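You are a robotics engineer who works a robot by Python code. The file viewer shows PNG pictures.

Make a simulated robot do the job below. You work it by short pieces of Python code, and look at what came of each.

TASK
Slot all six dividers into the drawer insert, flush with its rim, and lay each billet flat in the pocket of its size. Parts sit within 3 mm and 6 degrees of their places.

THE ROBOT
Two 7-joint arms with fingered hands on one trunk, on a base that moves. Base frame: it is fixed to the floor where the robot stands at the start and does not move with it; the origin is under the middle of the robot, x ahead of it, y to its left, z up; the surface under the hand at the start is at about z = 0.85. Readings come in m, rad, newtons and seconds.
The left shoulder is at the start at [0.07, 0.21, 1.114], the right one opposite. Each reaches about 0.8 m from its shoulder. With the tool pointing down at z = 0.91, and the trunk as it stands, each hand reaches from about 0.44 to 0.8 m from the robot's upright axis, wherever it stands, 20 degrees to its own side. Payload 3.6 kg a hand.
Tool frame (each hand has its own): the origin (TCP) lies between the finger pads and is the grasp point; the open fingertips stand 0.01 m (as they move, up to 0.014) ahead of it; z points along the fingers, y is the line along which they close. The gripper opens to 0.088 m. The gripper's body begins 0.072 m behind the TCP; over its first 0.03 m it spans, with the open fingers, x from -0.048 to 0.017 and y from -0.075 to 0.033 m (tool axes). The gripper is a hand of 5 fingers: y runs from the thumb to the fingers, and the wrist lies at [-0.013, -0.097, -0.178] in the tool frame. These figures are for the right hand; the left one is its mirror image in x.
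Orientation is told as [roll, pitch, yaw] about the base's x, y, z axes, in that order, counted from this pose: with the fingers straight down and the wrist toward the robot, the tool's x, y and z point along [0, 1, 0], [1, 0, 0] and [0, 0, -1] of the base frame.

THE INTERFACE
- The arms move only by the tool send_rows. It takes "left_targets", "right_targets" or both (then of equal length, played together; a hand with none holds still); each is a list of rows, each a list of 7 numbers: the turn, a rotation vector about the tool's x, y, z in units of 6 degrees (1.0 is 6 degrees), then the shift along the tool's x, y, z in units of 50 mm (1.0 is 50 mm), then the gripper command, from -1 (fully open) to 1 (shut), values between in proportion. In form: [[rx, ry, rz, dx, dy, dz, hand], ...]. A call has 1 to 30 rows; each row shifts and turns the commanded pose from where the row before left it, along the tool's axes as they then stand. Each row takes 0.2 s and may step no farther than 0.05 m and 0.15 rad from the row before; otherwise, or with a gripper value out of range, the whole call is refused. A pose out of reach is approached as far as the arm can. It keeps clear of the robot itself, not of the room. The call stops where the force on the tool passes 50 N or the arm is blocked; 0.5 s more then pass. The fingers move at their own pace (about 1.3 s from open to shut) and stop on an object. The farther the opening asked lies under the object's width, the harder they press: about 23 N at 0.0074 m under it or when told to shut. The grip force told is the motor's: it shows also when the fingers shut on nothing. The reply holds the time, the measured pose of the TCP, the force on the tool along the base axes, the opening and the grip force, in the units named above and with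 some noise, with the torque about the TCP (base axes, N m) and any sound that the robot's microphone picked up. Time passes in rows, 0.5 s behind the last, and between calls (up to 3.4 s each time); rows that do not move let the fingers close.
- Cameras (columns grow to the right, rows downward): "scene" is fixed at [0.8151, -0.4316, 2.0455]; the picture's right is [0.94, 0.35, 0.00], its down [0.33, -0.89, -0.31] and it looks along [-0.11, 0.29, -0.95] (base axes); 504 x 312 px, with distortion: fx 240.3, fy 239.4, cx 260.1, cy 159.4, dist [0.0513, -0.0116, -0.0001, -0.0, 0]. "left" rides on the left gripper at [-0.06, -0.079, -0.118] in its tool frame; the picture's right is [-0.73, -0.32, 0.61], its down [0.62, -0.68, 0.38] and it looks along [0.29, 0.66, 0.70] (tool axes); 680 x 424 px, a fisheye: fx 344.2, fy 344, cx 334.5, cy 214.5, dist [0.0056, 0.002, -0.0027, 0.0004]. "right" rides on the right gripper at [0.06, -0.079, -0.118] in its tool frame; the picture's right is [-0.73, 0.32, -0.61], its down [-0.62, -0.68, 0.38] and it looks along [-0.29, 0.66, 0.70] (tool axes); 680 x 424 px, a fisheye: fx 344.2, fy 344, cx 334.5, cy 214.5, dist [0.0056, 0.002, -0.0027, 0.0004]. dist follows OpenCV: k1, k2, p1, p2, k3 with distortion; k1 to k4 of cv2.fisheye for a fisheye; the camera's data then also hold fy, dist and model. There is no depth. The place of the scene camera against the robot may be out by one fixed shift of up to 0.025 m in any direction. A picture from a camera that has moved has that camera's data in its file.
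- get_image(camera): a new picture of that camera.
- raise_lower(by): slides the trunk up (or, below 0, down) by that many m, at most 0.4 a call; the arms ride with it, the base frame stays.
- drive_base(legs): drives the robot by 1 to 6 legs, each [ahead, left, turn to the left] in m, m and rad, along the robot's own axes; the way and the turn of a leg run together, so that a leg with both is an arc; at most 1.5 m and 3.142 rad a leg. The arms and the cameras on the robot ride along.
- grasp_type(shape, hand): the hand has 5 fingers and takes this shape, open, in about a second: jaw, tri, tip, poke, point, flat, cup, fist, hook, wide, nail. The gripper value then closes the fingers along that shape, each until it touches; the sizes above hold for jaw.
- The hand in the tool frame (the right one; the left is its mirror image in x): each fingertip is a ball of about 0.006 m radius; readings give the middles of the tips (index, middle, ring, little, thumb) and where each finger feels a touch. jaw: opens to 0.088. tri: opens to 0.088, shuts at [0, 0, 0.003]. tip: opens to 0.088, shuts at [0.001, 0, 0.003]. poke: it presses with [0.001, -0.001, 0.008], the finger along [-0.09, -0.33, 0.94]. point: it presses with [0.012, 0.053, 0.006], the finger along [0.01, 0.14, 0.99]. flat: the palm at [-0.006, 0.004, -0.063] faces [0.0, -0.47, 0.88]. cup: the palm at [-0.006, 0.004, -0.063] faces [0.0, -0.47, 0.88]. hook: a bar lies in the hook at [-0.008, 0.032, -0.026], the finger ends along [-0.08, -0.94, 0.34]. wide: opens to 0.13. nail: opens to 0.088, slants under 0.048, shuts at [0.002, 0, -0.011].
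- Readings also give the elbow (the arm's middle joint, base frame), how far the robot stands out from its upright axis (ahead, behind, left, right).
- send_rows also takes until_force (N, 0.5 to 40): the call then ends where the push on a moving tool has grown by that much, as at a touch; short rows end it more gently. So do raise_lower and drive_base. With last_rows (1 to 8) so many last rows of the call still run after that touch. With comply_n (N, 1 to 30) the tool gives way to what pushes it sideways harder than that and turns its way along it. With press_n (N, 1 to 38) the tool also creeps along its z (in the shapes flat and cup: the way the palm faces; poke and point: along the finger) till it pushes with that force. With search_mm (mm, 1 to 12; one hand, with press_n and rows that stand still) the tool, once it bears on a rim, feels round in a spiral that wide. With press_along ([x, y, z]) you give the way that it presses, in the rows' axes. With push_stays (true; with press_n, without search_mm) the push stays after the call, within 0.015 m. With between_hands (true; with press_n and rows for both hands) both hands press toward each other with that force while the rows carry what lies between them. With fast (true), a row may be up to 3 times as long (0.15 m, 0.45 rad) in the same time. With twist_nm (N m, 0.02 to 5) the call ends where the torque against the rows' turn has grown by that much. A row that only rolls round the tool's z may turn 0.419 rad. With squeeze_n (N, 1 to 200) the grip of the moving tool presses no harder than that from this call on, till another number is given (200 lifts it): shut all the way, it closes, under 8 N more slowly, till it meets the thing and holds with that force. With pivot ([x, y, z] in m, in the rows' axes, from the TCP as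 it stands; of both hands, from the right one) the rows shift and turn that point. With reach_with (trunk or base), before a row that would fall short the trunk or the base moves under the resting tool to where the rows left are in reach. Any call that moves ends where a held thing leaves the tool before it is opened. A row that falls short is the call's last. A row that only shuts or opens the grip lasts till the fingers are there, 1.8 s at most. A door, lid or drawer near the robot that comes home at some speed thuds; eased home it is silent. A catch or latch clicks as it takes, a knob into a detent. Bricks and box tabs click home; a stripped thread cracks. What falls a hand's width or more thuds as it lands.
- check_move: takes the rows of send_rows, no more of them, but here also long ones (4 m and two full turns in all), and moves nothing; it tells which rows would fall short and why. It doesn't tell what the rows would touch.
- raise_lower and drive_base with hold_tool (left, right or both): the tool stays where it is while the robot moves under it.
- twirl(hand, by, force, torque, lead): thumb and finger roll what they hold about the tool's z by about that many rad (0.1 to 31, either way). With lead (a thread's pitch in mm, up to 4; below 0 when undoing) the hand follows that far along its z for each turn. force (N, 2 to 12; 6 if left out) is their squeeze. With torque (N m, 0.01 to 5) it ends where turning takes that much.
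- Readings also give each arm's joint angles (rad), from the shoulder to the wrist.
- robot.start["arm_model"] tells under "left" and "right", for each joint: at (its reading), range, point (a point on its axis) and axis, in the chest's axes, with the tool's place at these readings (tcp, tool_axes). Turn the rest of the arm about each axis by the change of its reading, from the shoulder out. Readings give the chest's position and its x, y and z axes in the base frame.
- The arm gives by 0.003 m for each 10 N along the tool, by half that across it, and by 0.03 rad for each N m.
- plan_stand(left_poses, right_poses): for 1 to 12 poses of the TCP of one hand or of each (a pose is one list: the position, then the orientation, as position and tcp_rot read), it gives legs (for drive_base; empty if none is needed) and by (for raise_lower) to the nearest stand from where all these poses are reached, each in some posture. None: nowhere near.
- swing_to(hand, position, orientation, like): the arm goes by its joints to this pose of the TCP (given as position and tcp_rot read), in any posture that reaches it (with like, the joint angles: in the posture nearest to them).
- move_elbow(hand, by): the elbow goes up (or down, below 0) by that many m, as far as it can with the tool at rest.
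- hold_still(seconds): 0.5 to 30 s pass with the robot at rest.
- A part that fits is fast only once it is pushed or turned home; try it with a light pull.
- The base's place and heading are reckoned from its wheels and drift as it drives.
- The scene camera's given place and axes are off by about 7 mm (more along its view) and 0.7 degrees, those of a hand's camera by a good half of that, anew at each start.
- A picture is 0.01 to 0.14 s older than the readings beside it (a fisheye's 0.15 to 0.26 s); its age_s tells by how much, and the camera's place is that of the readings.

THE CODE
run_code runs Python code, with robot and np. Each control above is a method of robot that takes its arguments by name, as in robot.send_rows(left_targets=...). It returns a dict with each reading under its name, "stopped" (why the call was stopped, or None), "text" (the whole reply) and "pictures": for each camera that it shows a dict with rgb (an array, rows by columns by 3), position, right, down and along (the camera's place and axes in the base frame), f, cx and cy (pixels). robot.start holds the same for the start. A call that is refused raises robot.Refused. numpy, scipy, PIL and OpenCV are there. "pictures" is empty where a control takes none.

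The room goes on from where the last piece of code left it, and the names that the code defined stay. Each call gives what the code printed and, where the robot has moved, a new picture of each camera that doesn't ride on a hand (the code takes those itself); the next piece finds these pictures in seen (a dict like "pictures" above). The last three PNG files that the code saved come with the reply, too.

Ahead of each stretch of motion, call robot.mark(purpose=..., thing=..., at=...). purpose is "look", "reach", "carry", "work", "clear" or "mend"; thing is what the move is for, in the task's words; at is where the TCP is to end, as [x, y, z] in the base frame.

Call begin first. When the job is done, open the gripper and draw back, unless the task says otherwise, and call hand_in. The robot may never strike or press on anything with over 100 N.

Request:
begin()

```text
The code runs in /workdir/runs/start0.
clock: 0.0
left_position: [0.4653, 0.2043, 1.177]
left_tcp_rot: [-0.001, -0.001, 0.001]
left_force: [-0.5, -0.2, -0.2]
left_wrist_torque: [0.0, 0.01, -0.02]
left_opening: 0.0876
left_finger_force: 0.0
left_shape: jaw
left_fingertips: [[-0.0045, 0.0489, 0.0019], [0.0099, 0.0497, 0.0032], [0.0224, 0.0508, 0.0002], [0.036, 0.0479, -0.0168], [-0.0004, -0.0503, 0.0007]]
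left_joint angles: [-0.23, 2.372, 0.728, 1.965, 1.929, -1.121, 0.906]
left_elbow: [0.1443, 0.409, 1.3365]
right_position: [0.551, -0.1408, 1.0745]
right_tcp_rot: [-0.002, 0.0, -0.001]
right_force: [0.3, 0.7, 0.2]
right_wrist_torque: [-0.01, 0.02, -0.02]
right_opening: 0.0876
right_finger_force: 0.0
right_shape: jaw
right_fingertips: [[0.0053, 0.0491, 0.0014], [-0.0088, 0.0499, 0.003], [-0.0229, 0.0494, -0.0006], [-0.0362, 0.0477, -0.0157], [-0.0003, -0.0501, 0.0019]]
right_joint angles: [1.951, 0.749, -1.609, 1.836, 1.321, -1.412, 1.114]
right_elbow: [0.3003, -0.3976, 1.2037]
trunk travel left (down, up): [-0.65, 0.29]
robot x, y, heading: [-0.0013, 0.0024, -0.002]
stands out: [0.615, 0.267, 0.488, 0.462]
chest position: [0.0013, -0.0001, 1.1131]
chest axes: [[1.0, 0.0, -0.0025], [0.0, 1.0, -0.0002], [0.0025, 0.0002, 1.0]]
at 0 s; pictures: scene
```

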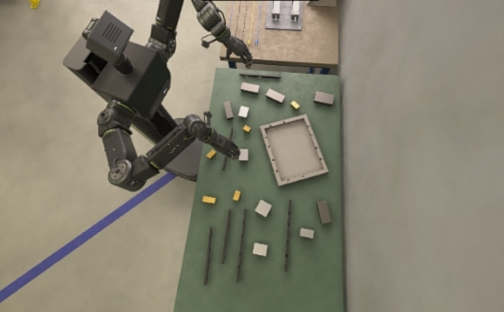

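```python
import numpy as np, cv2, os
from PIL import Image
print(robot.start.keys())
print({k:v for k,v in robot.start.items() if k not in ('pictures',)})
ims={}
for c in ['scene','left','right']:
    r=robot.get_image(camera=c)
    print(r.keys() if isinstance(r,dict) else type(r))
    p=r['pictures'][c]
    ims[c]=p
    print({k:v for k,v in p.items() if k!='rgb'})
Image.fromarray(ims['scene']['rgb']).crop((160,40,380,312)).resize((1100,1360),Image.BICUBIC).save('s.png')
Image.fromarray(ims['left']['rgb']).resize((1360,848),Image.BICUBIC).save('l.png')
Image.fromarray(ims['right']['rgb']).resize((1360,848),Image.BICUBIC).save('r.png')
```

```text
dict_keys(['stopped', 'text', 'clock', 'left_position', 'left_tcp_rot', 'left_force', 'left_wrist_torque', 'left_opening', 'left_finger_force', 'left_shape', 'left_fingertips', 'left_joint angles', 'left_elbow', 'right_position', 'right_tcp_rot', 'right_force', 'right_wrist_torque', 'right_opening', 'right_finger_force', 'right_shape', 'right_fingertips', 'right_joint angles', 'right_elbow', 'trunk travel left (down, up)', 'robot x, y, heading', 'stands out', 'chest position', 'chest axes', 'pictures', 'arm_model'])
{'stopped': None, 'text': 'clock: 0.0\nleft_position: [0.4653, 0.2043, 1.177]\nleft_tcp_rot: [-0.001, -0.001, 0.001]\nleft_force: [-0.5, -0.2, -0.2]\nleft_wrist_torque: [0.0, 0.01, -0.02]\nleft_opening: 0.0876\nleft_finger_force: 0.0\nleft_shape: jaw\nleft_fingertips: [[-0.0045, 0.0489, 0.0019], [0.0099, 0.0497, 0.0032], [0.0224, 0.0508, 0.0002], [0.036, 0.0479, -0.0168], [-0.0004, -0.0503, 0.0007]]\nleft_joint angles: [-0.23, 2.372, 0.728, 1.965, 1.929, -1.121, 0.906]\nleft_elbow: [0.1443, 0.409, 1.3365]\nright_position: [0.551, -0.1408, 1.0745]\nright_tcp_rot: [-0.002, 0.0, -0.001]\nright_force: [0.3, 0.7, 0.2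]\nright_wrist_torque: [-0.01, 0.02, -0.02]\nright_opening: 0.0876\nright_finger_force: 0.0\nright_shape: jaw\nright_fingertips: [[0.0053, 0.0491, 0.0014], [-0.0088, 0.0499, 0.003], [-0.0229, 0.0494, -0.0006], [-0.0362, 0.0477, -0.0157], [-0.0003, -0.0501, 0.0019]]\nright_joint angles: [1.951, 0.749, -1.609, 1.836, 1.321, -1.412, 1.114]\nright_elbow: [0.3003, -0.3976, 1.2037]\ntrunk travel left (down, up): [-0.65, 0.29]\nrobot x, y, heading: [-0.0013, 0.0024, -0.002]\nstands out: [0.615, 0.267, 0.488, 0.462]\nchest position: [0.0013, -0.0001, 1.1131]\nchest axes: [[1.0, 0.0, -0.0025], [0.0, 1.0, -0.0002], [0.0025, 0.0002, 1.0]]', 'clock': 0.0, 'left_position': [0.4653, 0.2043, 1.177], 'left_tcp_rot': [-0.001, -0.001, 0.001], 'left_force': [-0.5, -0.2, -0.2], 'left_wrist_torque': [0.0, 0.01, -0.02], 'left_opening': 0.0876, 'left_finger_force': 0.0, 'left_shape': 'jaw', 'left_fingertips': [[-0.0045, 0.0489, 0.0019], [0.0099, 0.0497, 0.0032], [0.0224, 0.0508, 0.0002], [0.036, 0.0479, -0.0168], [-0.0004, -0.0503, 0.0007]], 'left_joint angles': [-0.23, 2.372, 0.728, 1.965, 1.929, -1.121, 0.906], 'left_elbow': [0.1443, 0.409, 1.3365], 'right_position': [0.551, -0.1408, 1.0745], 'right_tcp_rot': [-0.002, 0.0, -0.001], 'right_force': [0.3, 0.7, 0.2], 'right_wrist_torque': [-0.01, 0.02, -0.02], 'right_opening': 0.0876, 'right_finger_force': 0.0, 'right_shape': 'jaw', 'right_fingertips': [[0.0053, 0.0491, 0.0014], [-0.0088, 0.0499, 0.003], [-0.0229, 0.0494, -0.0006], [-0.0362, 0.0477, -0.0157], [-0.0003, -0.0501, 0.0019]], 'right_joint angles': [1.951, 0.749, -1.609, 1.836, 1.321, -1.412, 1.114], 'right_elbow': [0.3003, -0.3976, 1.2037], 'trunk travel left (down, up)': [-0.65, 0.29], 'robot x, y, heading': [-0.0013, 0.0024, -0.002], 'stands out': [0.615, 0.267, 0.488, 0.462], 'chest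 position': [0.0013, -0.0001, 1.1131], 'chest axes': [[1.0, 0.0, -0.0025], [0.0, 1.0, -0.0002], [0.0025, 0.0002, 1.0]], 'arm_model': {'left': {'at': [-0.23091, 2.37173, 0.72693, 1.96611, 1.92807, -1.1212, 0.90652], 'range': [[-1.15192, 2.96706], [-0.40143, 2.56563], [-2.56563, 2.56563], [0.03491, 2.51327], [-2.86234, 2.86234], [-1.41372, 1.41372], [-3.00197, 3.00197]], 'point': [[0.0672, 0.1422, 0.0003], [0.0672, 0.2101, 0.0003], [0.0822, 0.2742, 0.0647], [0.1413, 0.4097, 0.2231], [0.2208, 0.357, 0.2442], [0.3605, 0.2167, 0.2422], [0.3938, 0.2168, 0.1985]], 'axis': [[0.0, -1.0, -0.0002], [0.974, 0.0, -0.2264], [-0.1625, -0.6959, -0.6995], [0.5297, 0.5366, -0.6569], [-0.7057, 0.7084, 0.0097], [-0.6261, -0.6171, -0.4766], [-0.6054, -0.0005, 0.7959]], 'slides': [False, False, False, False, False, False, False], 'tcp': [0.4582, 0.2042, 0.0649], 'tool_axes': [[-0.0009, 1.0, 0.0], [1.0, 0.0009, 0.0045], [0.0045, 0.0, -1.0]]}, 'right': {'at': [1.95058, 0.74857, -1.60902, 1.83696, 1.32034, -1.41232, 1.11369], 'range': [[-1.15192, 2.96706], [-0.40143, 2.56563], [-2.56563, 2.56563], [0.03491, 2.51327], [-2.86234, 2.86234], [-1.41372, 1.41372], [-3.00197, 3.00197]], 'point': [[0.0672, -0.1425, 0.0003], [0.0672, -0.2105, 0.0003], [0.1298, -0.2731, 0.0254], [0.2945, -0.398, 0.0904], [0.3599, -0.329, 0.1127], [0.4478, -0.1537, 0.1402], [0.4811, -0.1537, 0.0964]], 'axis': [[0.0, -1.0, -0.0002], [0.373, 0.0001, -0.9278], [0.6798, -0.6807, 0.2732], [-0.3486, 0.0278, 0.9369], [0.4438, 0.8853, 0.1388], [0.7134, -0.4428, 0.5431], [0.6055, -0.0006, -0.7958]], 'slides': [False, False, False, False, False, False, False], 'tcp': [0.5455, -0.1411, -0.0372], 'tool_axes': [[0.0016, 1.0, 0.0005], [1.0, -0.0016, 0.0046], [0.0046, 0.0005, -1.0]]}}}
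dict_keys(['stopped', 'text', 'taken', 'pictures'])
{'position': array([ 0.8151, -0.4316,  2.0455]), 'right': array([0.9373, 0.3485, 0.    ]), 'down': array([ 0.3315, -0.8916, -0.3085]), 'along': array([-0.1075,  0.2892, -0.9512]), 'f': 240.3, 'cx': 260.1, 'cy': 159.4, 'fy': 239.4, 'dist': array([ 0.0513, -0.0116, -0.0001, -0.    ,  0.    ]), 'model': 'radial', 'age_s': 0.111}
dict_keys(['stopped', 'text', 'taken', 'pictures'])
{'position': array([0.3851, 0.145 , 1.2948]), 'right': array([-0.3213, -0.7271, -0.6067]), 'down': array([-0.6811,  0.6226, -0.3853]), 'along': array([ 0.6579,  0.2895, -0.6953]), 'f': 344.2, 'cx': 334.5, 'cy': 214.5, 'fy': 344.0, 'dist': array([ 0.0056,  0.002 , -0.0027,  0.0004]), 'model': 'fisheye', 'age_s': 0.201}
dict_keys(['stopped', 'text', 'taken', 'pictures'])
{'position': array([ 0.4726, -0.0822,  1.192 ]), 'right': array([ 0.3218, -0.7265,  0.6072]), 'down': array([-0.6835, -0.622 , -0.382 ]), 'along': array([ 0.6552, -0.292 , -0.6967]), 'f': 344.2, 'cx': 334.5, 'cy': 214.5, 'fy': 344.0, 'dist': array([ 0.0056,  0.002 , -0.0027,  0.0004]), 'model': 'fisheye', 'age_s': 0.181}
at 0 s; pictures: s.png, l.png, r.png
```

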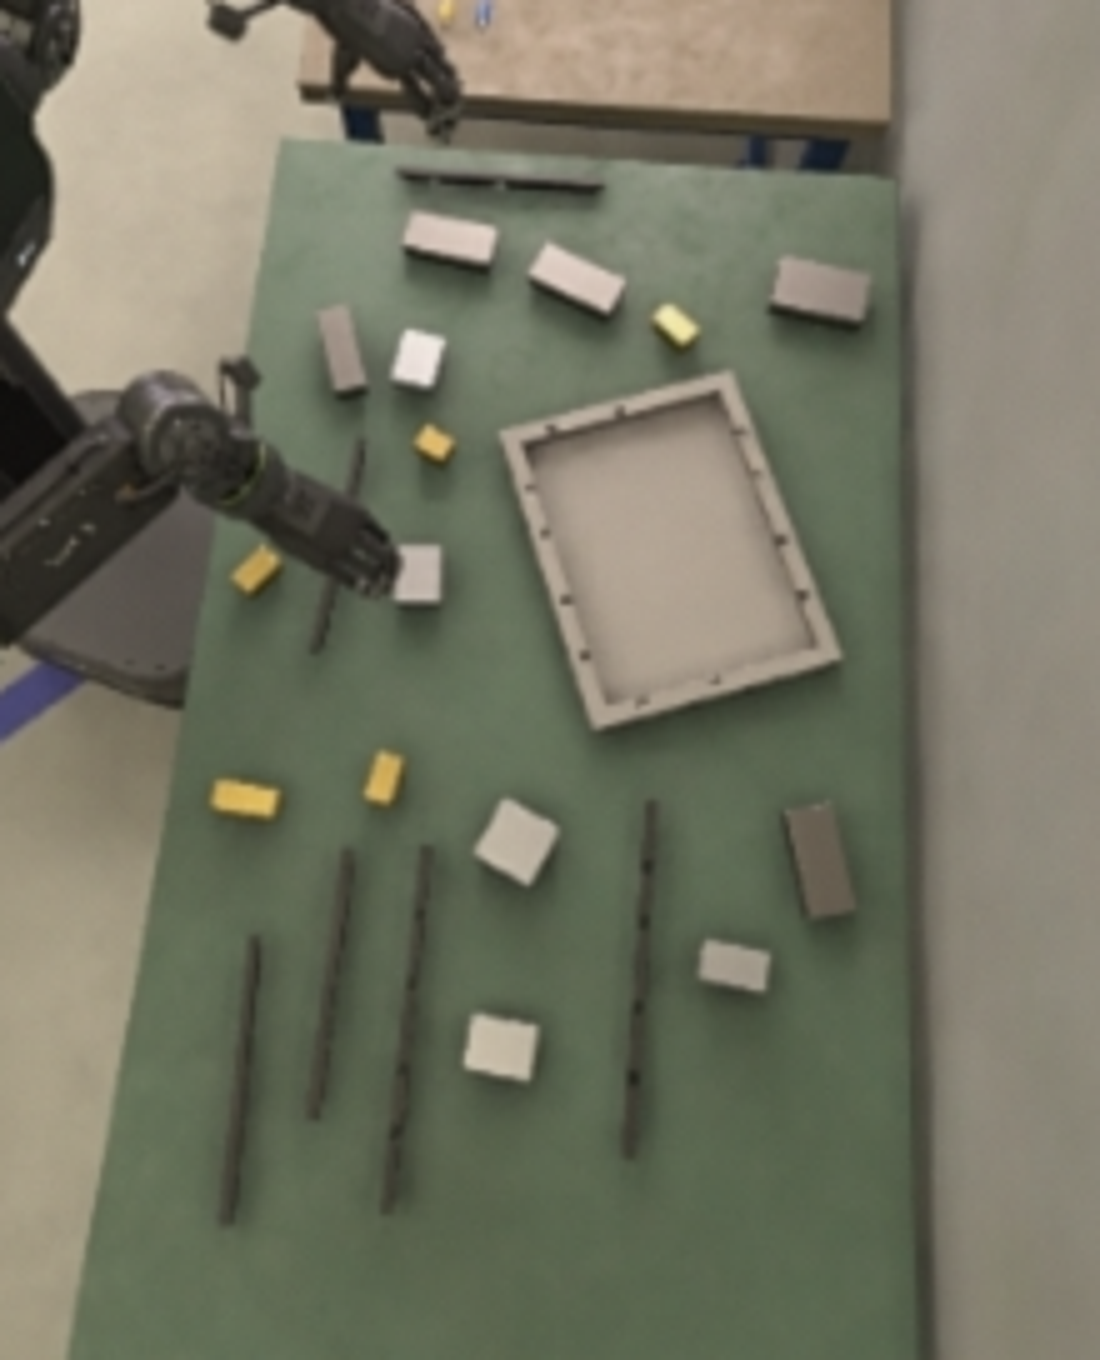

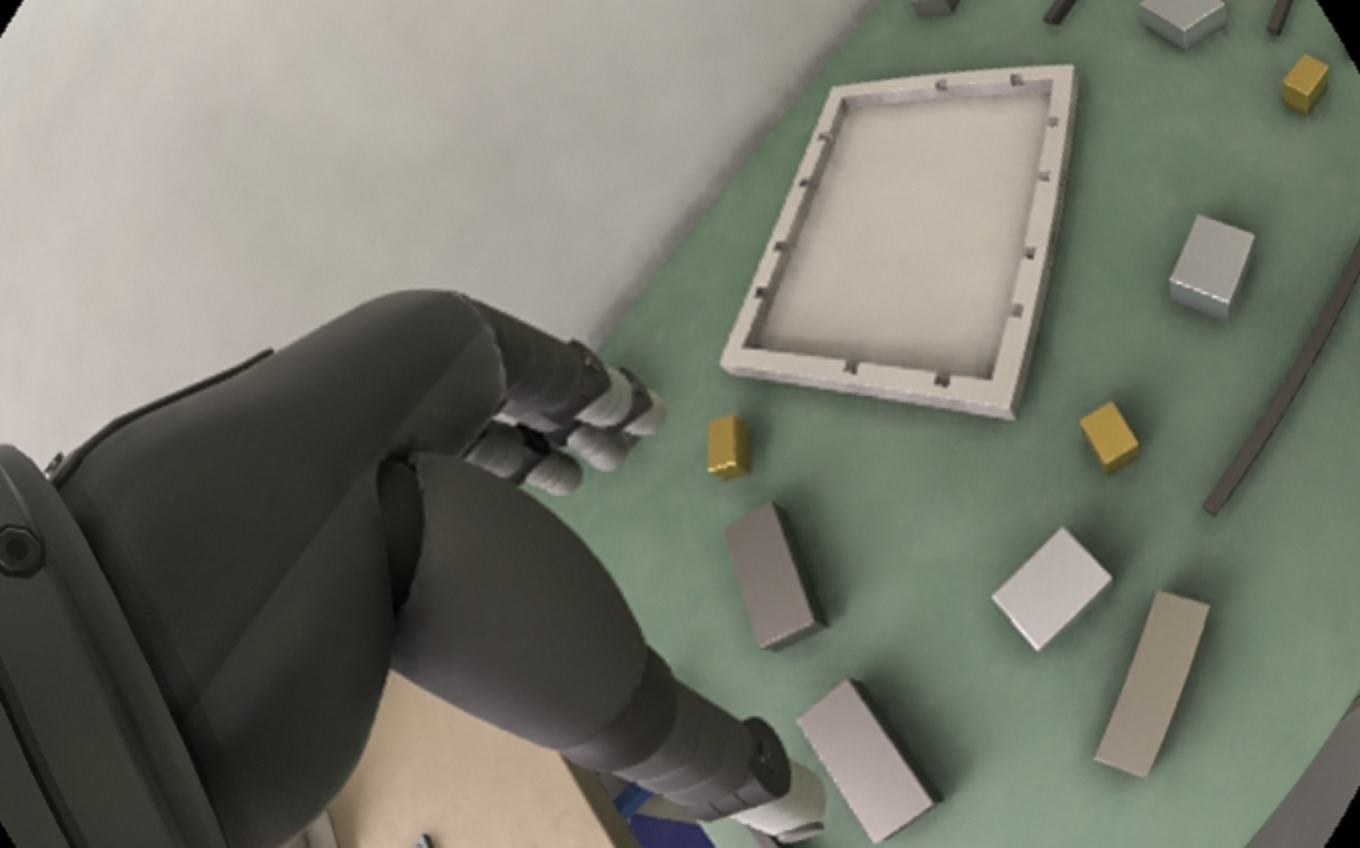

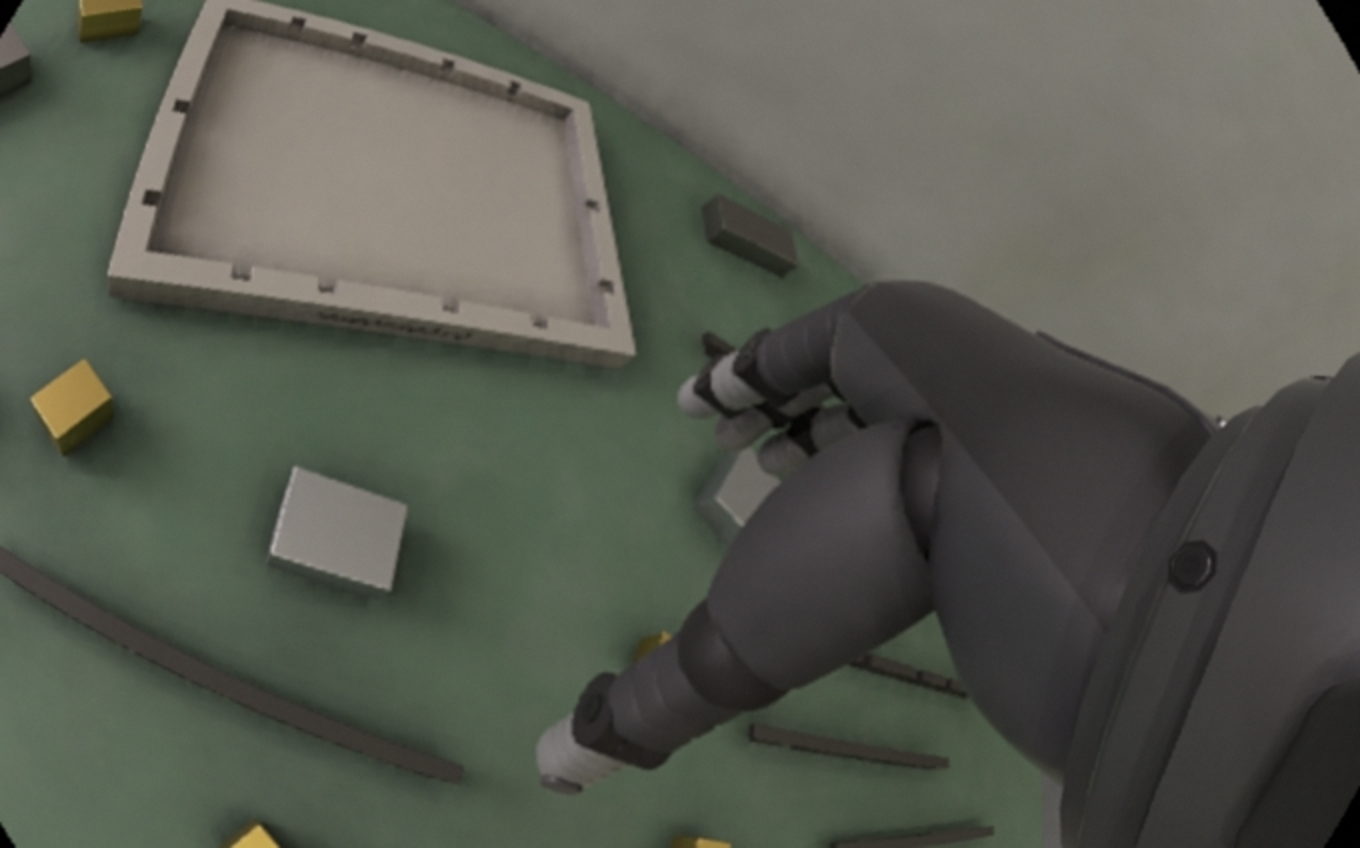

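```python
import time, pickle
from scipy.spatial.transform import Rotation as Rot
from scipy.optimize import least_squares
def grab(c,n=4):
    acc=None;ps=[]
    for i in range(n):
        p=robot.get_image(camera=c)['pictures'][c]; ps.append(p)
        acc=p['rgb'].astype(np.float32) if acc is None else acc+p['rgb']
    q=dict(ps[-1]); q['rgb']=acc/n
    for k in ['position','right','down','along']:
        q[k]=np.mean([np.array(p[k]) for p in ps],0)
    q['name']=c
    return q
def camR(p):
    M=np.stack([p['right'],p['down'],p['along']],1)
    U,S,Vt=np.linalg.svd(M); return U@Vt
def proj(p,X):
    X=np.asarray(X,float); sh=X.shape[:-1]; X=X.reshape(-1,3)
    Y=(X-p['position'])@camR(p)
    d=p['dist']
    if p['model']=='fisheye':
        r=np.hypot(Y[:,0],Y[:,1]); th=np.arctan2(r,Y[:,2])
        td=th*(1+d[0]*th**2+d[1]*th**4+d[2]*th**6+d[3]*th**8)
        s=td/np.maximum(r,1e-12); x=Y[:,0]*s; y=Y[:,1]*s
    else:
        a=Y[:,0]/Y[:,2]; b=Y[:,1]/Y[:,2]; r2=a*a+b*b
        k=1+d[0]*r2+d[1]*r2**2+d[4]*r2**3
        x=a*k+2*d[2]*a*b+d[3]*(r2+2*a*a); y=b*k+d[2]*(r2+2*b*b)+2*d[3]*a*b
    return np.stack([x*p['f']+p['cx'],y*p['fy']+p['cy']],1).reshape(*sh,2)
def ray(p,uv):
    uv=np.asarray(uv,float).reshape(-1,2)
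    x=(uv[:,0]-p['cx'])/p['f']; y=(uv[:,1]-p['cy'])/p['fy']; d=p['dist']
    if p['model']=='fisheye':
        td=np.hypot(x,y); th=td.copy()
        for i in range(20): th=td/(1+d[0]*th**2+d[1]*th**4+d[2]*th**6+d[3]*th**8)
        s=np.sin(th)/np.maximum(td,1e-12); Y=np.stack([x*s,y*s,np.cos(th)],1)
    else:
        a=x.copy();b=y.copy()
        for i in range(20):
            r2=a*a+b*b;k=1+d[0]*r2+d[1]*r2**2+d[4]*r2**3
            a=(x-2*d[2]*a*b-d[3]*(r2+2*a*a))/k; b=(y-d[2]*(r2+2*b*b)-2*d[3]*a*b)/k
        Y=np.stack([a,b,np.ones_like(a)],1); Y/=np.linalg.norm(Y,axis=1)[:,None]
    return Y@camR(p).T
def back(p,uv,z):
    D=ray(p,uv); t=(z-p['position'][2])/D[:,2]
    return p['position']+D*t[:,None]
def ortho(p,x0,x1,y0,y1,z,res=0.001,gain=1.0):
    # picture up = +x, left = +y
    xs=np.arange(x1,x0,-res); ys=np.arange(y1,y0,-res)
    G=np.stack(list(np.meshgrid(xs,ys,indexing='ij'))+[np.full((len(xs),len(ys)),z)],-1)
    uv=proj(p,G).astype(np.float32)
    im=cv2.remap(p['rgb'].astype(np.float32),uv[...,0],uv[...,1],cv2.INTER_CUBIC)
    return np.clip(im*gain,0,255).astype(np.uint8)
def gridit(im,x1,y1,res,step=0.05):
    im=im.copy();H,W=im.shape[:2]
    for x in np.arange(np.ceil((x1-H*res)/step)*step,x1,step):
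        r=int(round((x1-x)/res)); cv2.line(im,(0,r),(10,r),(255,0,0),1); cv2.putText(im,'%.2f'%x,(12,r+4),0,0.4,(255,255,0),1)
    for y in np.arange(np.ceil((y1-W*res)/step)*step,y1,step):
        c=int(round((y1-y)/res)); cv2.line(im,(c,0),(c,10),(255,0,0),1); cv2.putText(im,'%.2f'%y,(c-16,22),0,0.4,(255,255,0),1)
    return im
def save(im,n): Image.fromarray(np.clip(im,0,255).astype(np.uint8)).save(n)
t=time.time()
S0=grab('scene',12); L0=grab('left',8); R0=grab('right',8)
print(time.time()-t)
pickle.dump((S0,L0,R0),open('start.pkl','wb'))
for n,p in [('s',S0),('l',L0),('r',R0)]:
    save(gridit(ortho(p,0.25,1.2,-0.95,0.6,0.88,0.001,1.3 if n=='r' else 1.1),1.2,0.6,0.001,0.1),n+'.png')
```

```text
19.125859260559082
at 0 s; pictures: s.png, l.png, r.png
```

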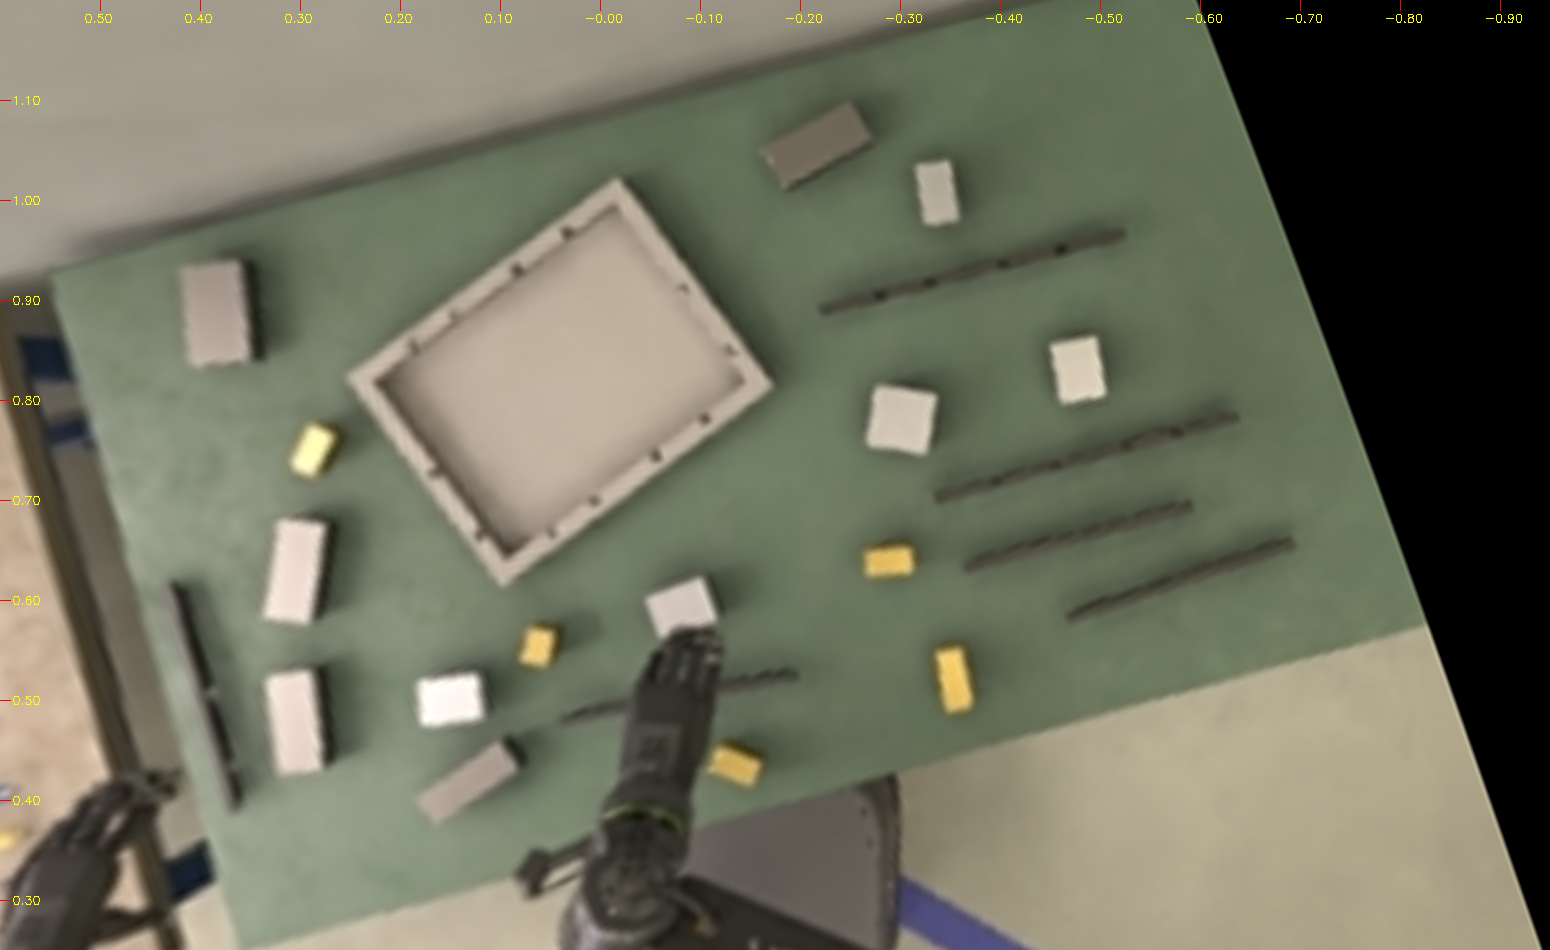

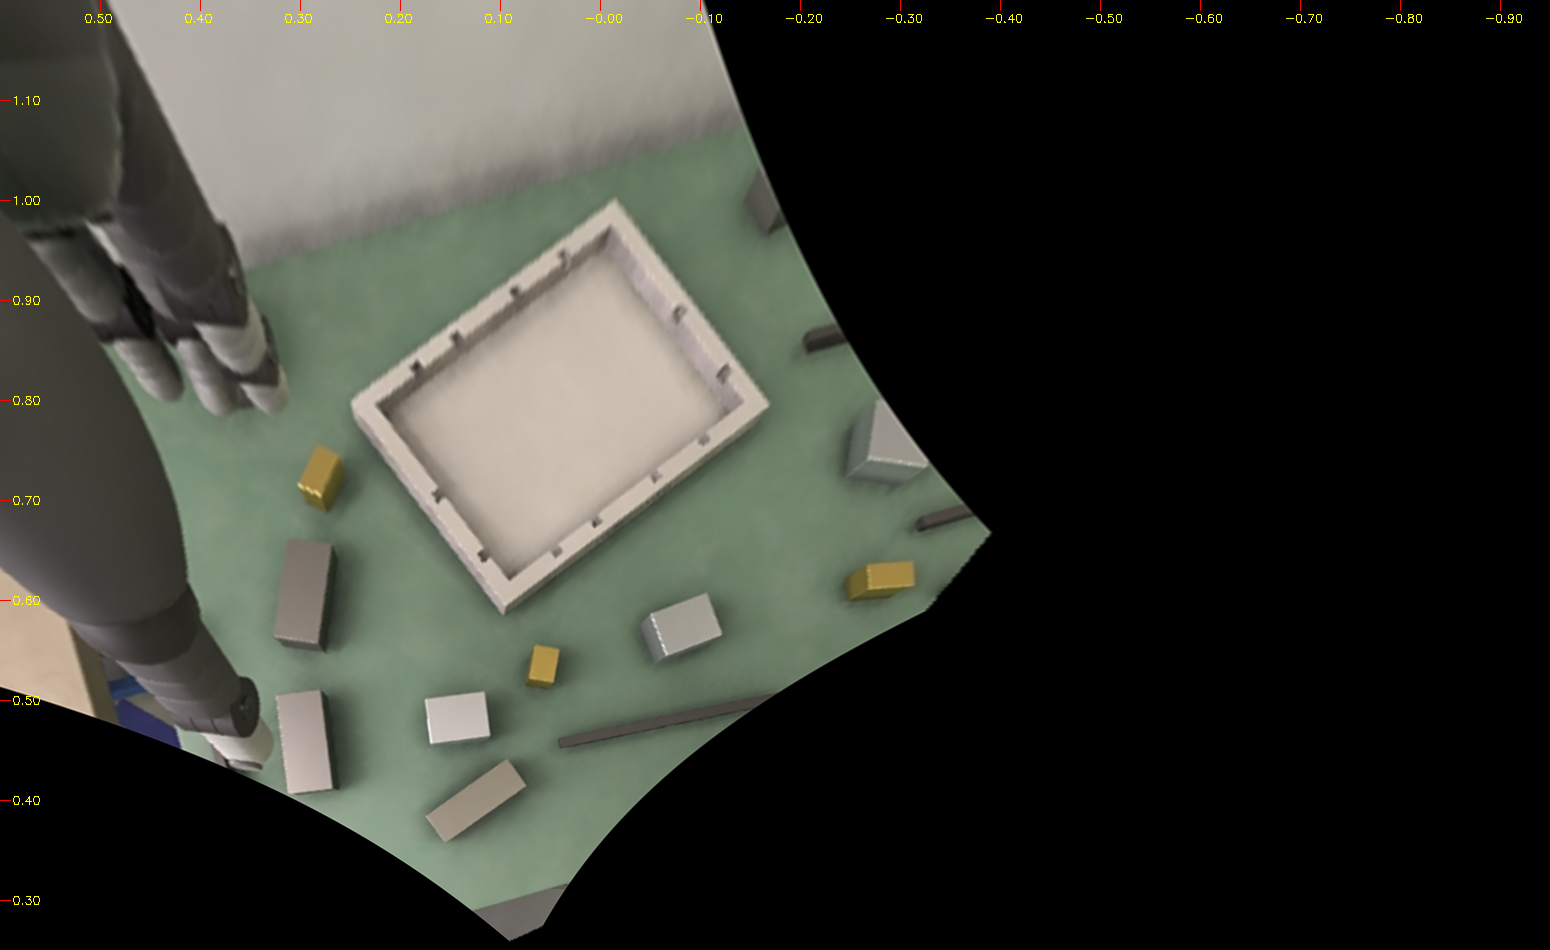

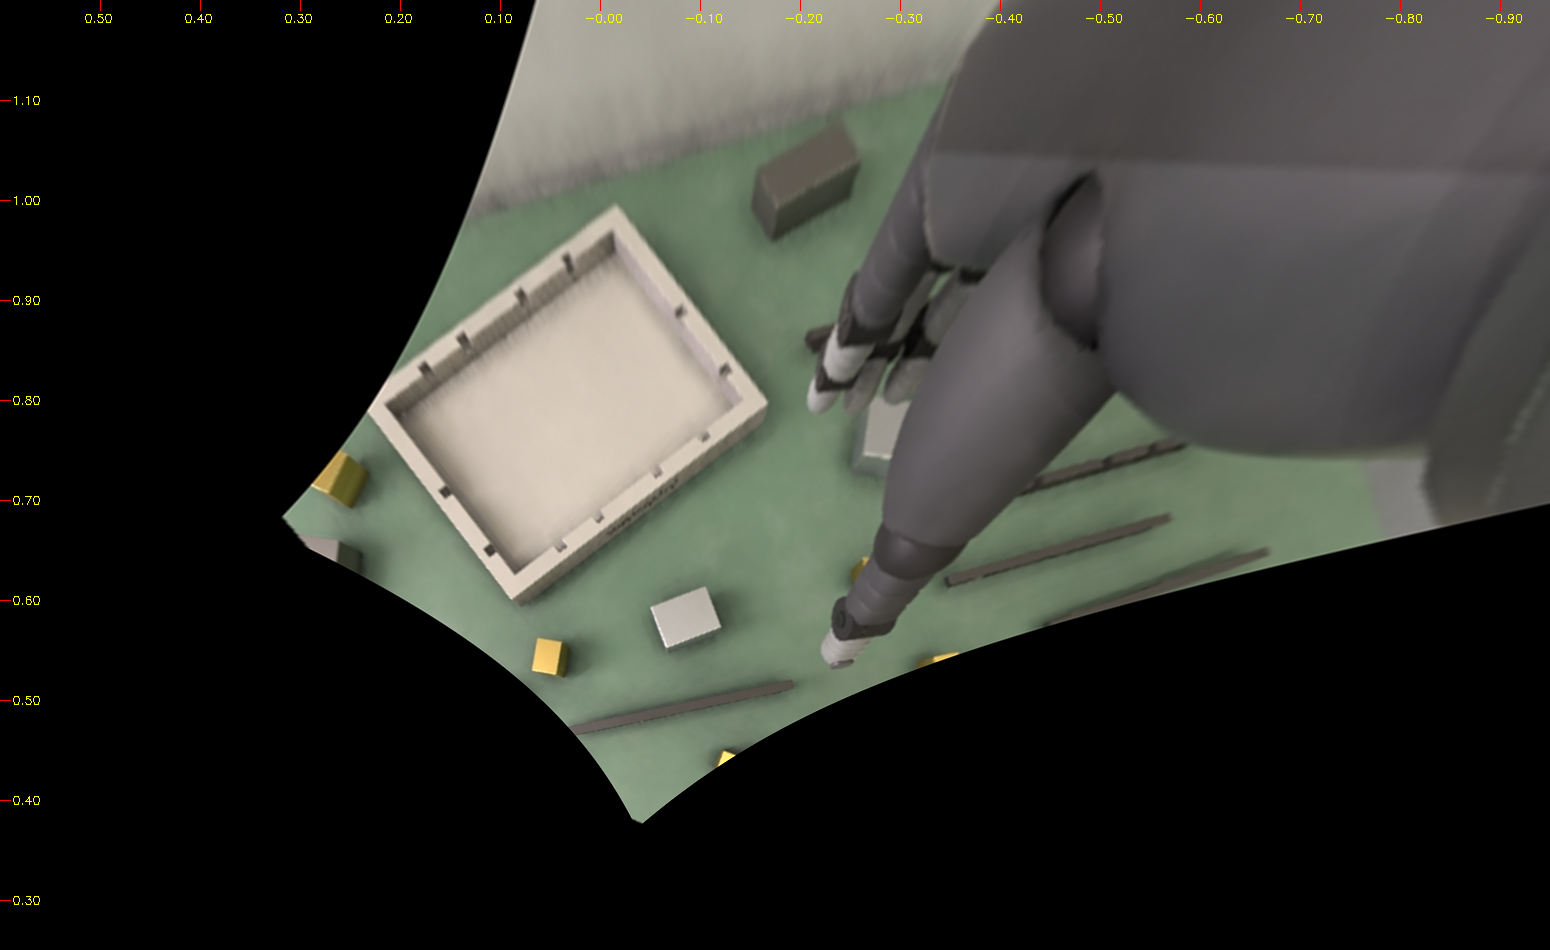

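```python
def zoom(p,u0,v0,u1,v1,s,gain=1.0,ticks=10,gamma=1.0):
    im=p['rgb'].astype(np.float32)
    W=int((u1-u0)*s);H=int((v1-v0)*s)
    uu,vv=np.meshgrid(u0+np.arange(W)/s,v0+np.arange(H)/s)
    o=cv2.remap(im,uu.astype(np.float32),vv.astype(np.float32),cv2.INTER_CUBIC)
    o=np.clip(255*(np.clip(o*gain,0,255)/255)**gamma,0,255).astype(np.uint8).copy()
    if ticks:
        for u in range(int(np.ceil(u0/ticks)*ticks),int(u1),ticks):
            c=int(round((u-u0)*s)); cv2.line(o,(c,0),(c,6),(255,0,0),1); cv2.putText(o,str(u),(c-12,18),0,0.35,(255,255,0),1)
        for v in range(int(np.ceil(v0/ticks)*ticks),int(v1),ticks):
            c=int(round((v-v0)*s)); cv2.line(o,(0,c),(6,c),(255,0,0),1); cv2.putText(o,str(v),(8,c+4),0,0.35,(255,255,0),1)
    return o
save(zoom(R0,40,0,340,200,5,1.4),'r.png')
save(zoom(L0,350,20,550,220,6,1.1),'l.png')
save(zoom(S0,190,185,345,300,9,1.4),'s.png')
```

```text
at 0 s; pictures: r.png, l.png, s.png
```

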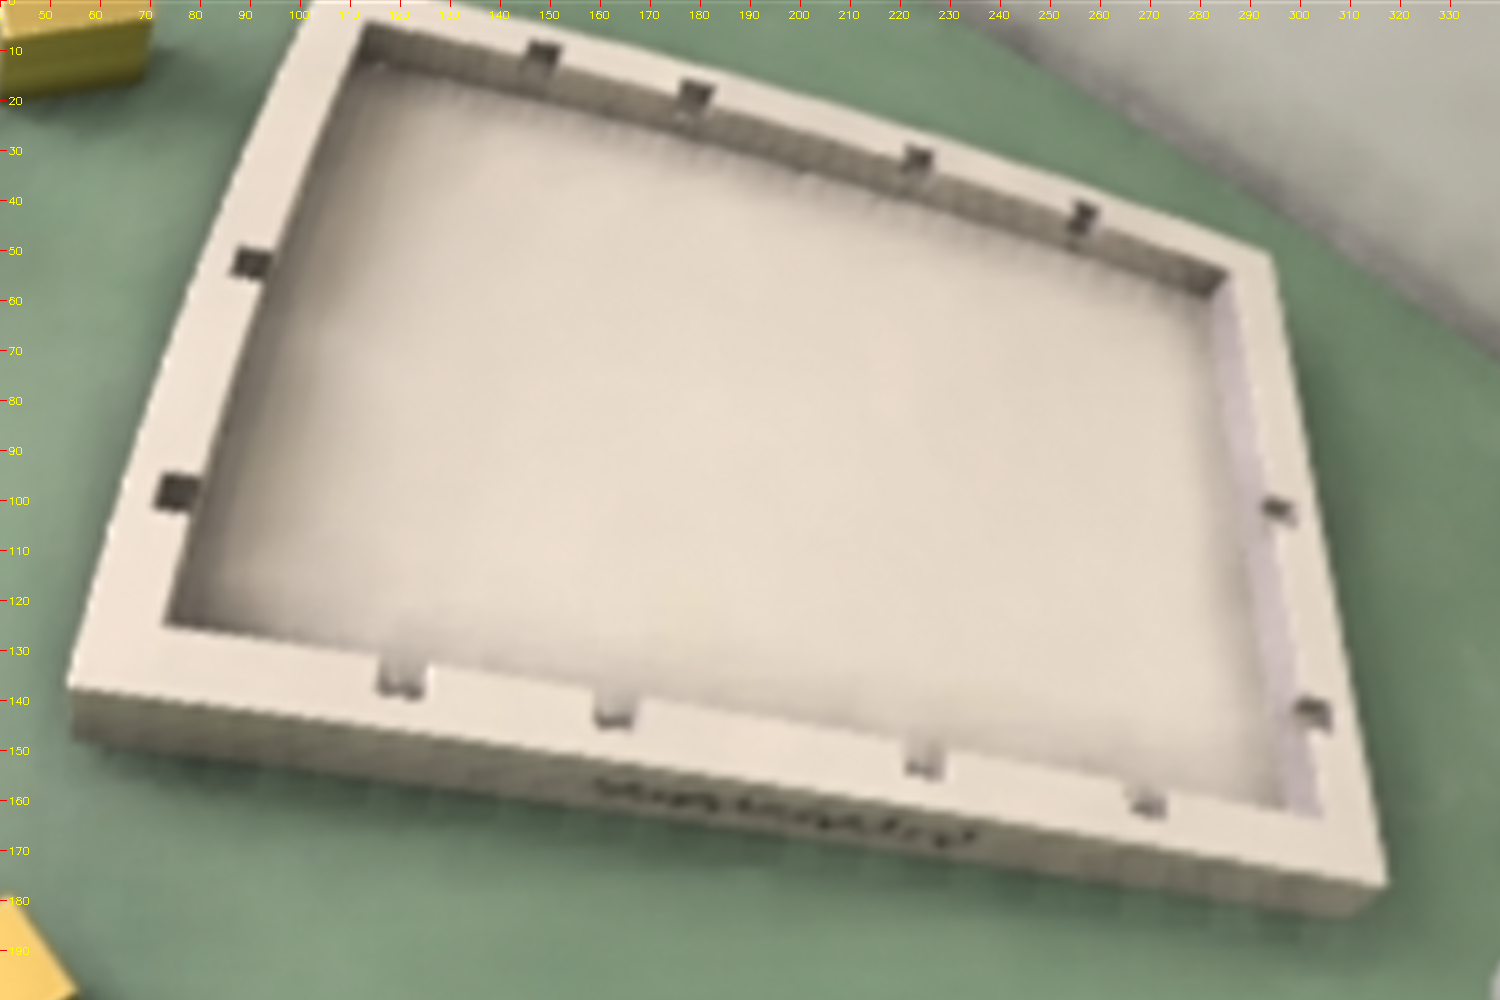

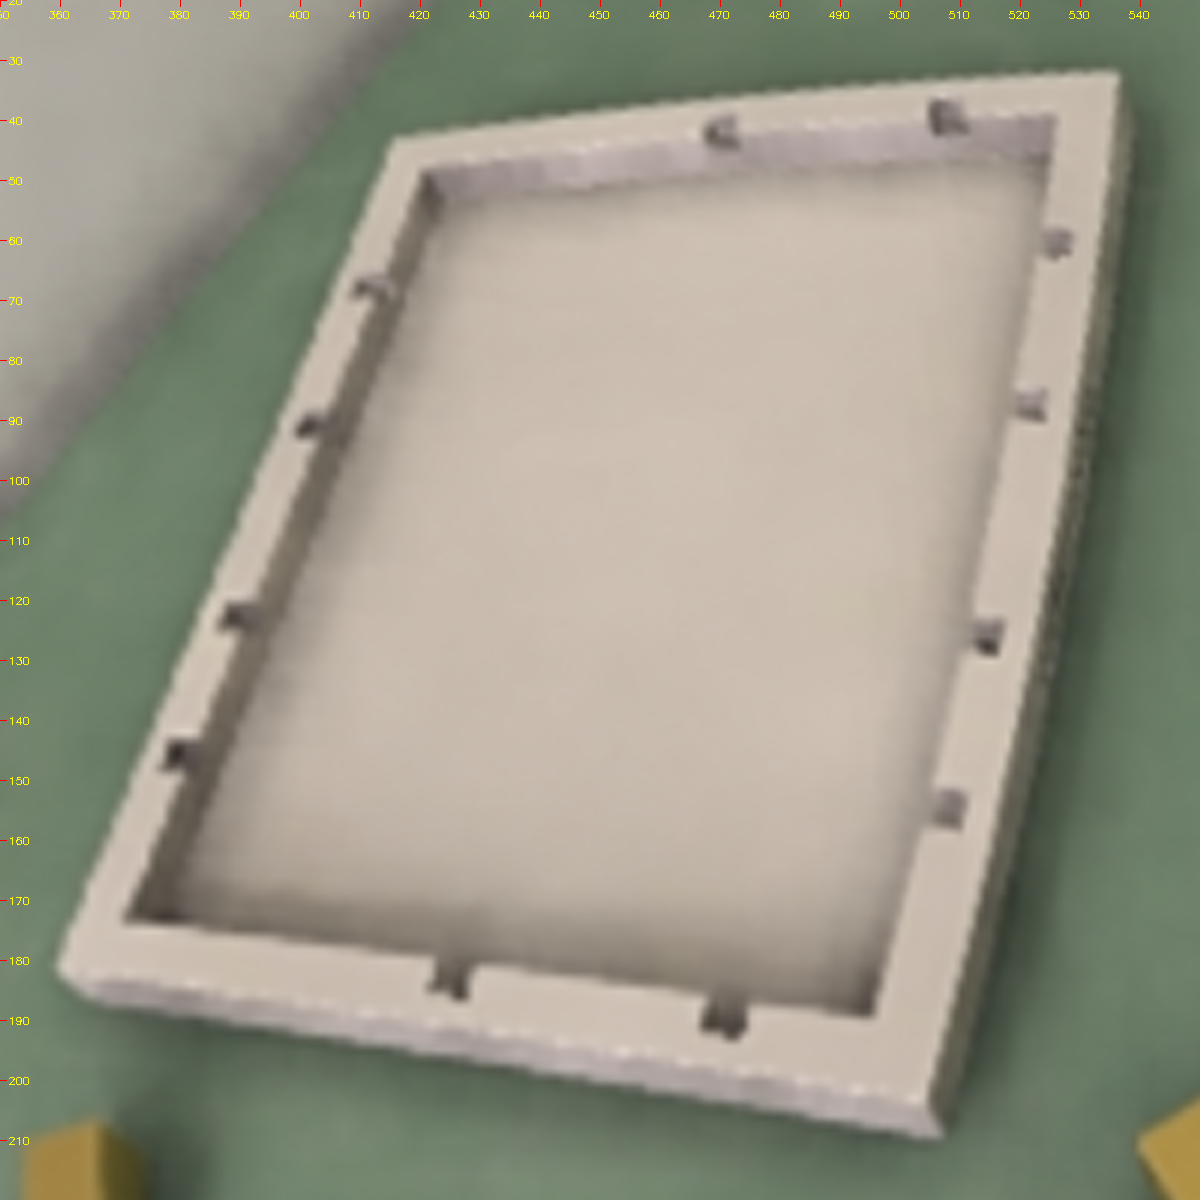

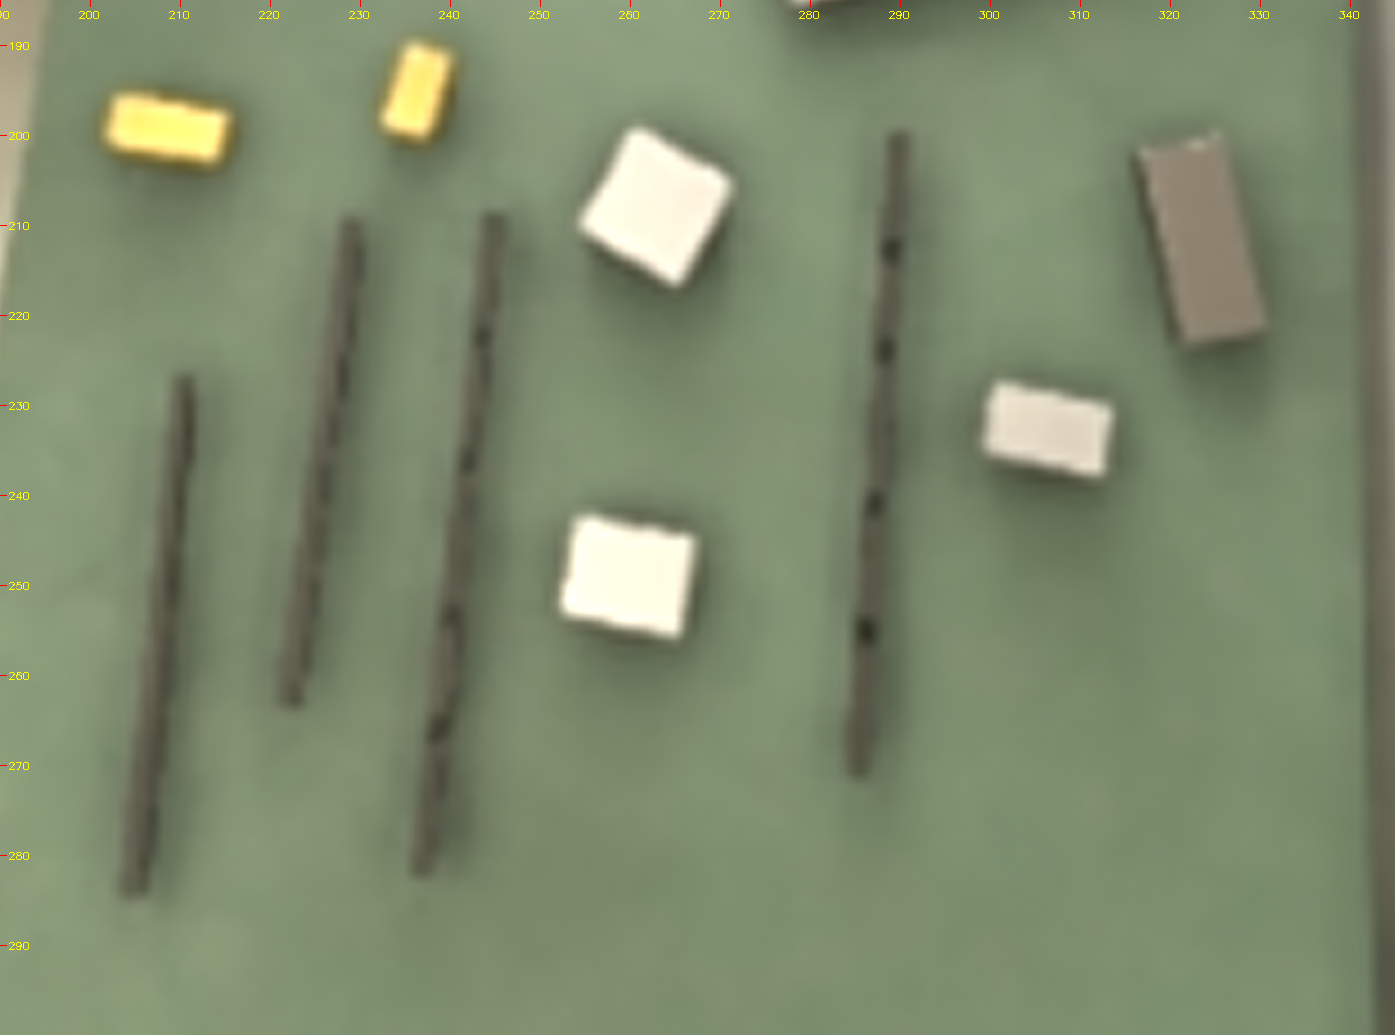

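```python
def plane_view(p,o,ex,ey,w,h,res,gain=1.0):
    a=np.arange(0,w,res);b=np.arange(0,h,res)
    G=np.asarray(o)[None,None]+a[None,:,None]*np.asarray(ex)[None,None]+b[:,None,None]*np.asarray(ey)[None,None]
    uv=proj(p,G).astype(np.float32)
    return np.clip(cv2.remap(p['rgb'].astype(np.float32),uv[...,0],uv[...,1],cv2.INTER_CUBIC)*gain,0,255).astype(np.uint8)
a=back(R0,[[53.5,137.5]],0.875)[0]; b=back(R0,[[317.5,177]],0.875)[0]
ex=(b-a)/np.linalg.norm(b-a)
v=plane_view(R0,a+[0,0,0.01],ex,[0,0,-1],0.34,0.05,0.00025,2.0)
z1=zoom(R0,150,140,250,180,13.6,2.0)
save(np.vstack([v[:,:1360],z1[:,:1360]]),'r.png')
save(zoom(R0,360,300,520,424,8,2.2),'l.png')
save(zoom(S0,225,60,300,110,16,1.6),'s.png')
```

```text
at 0 s; pictures: r.png, l.png, s.png
```

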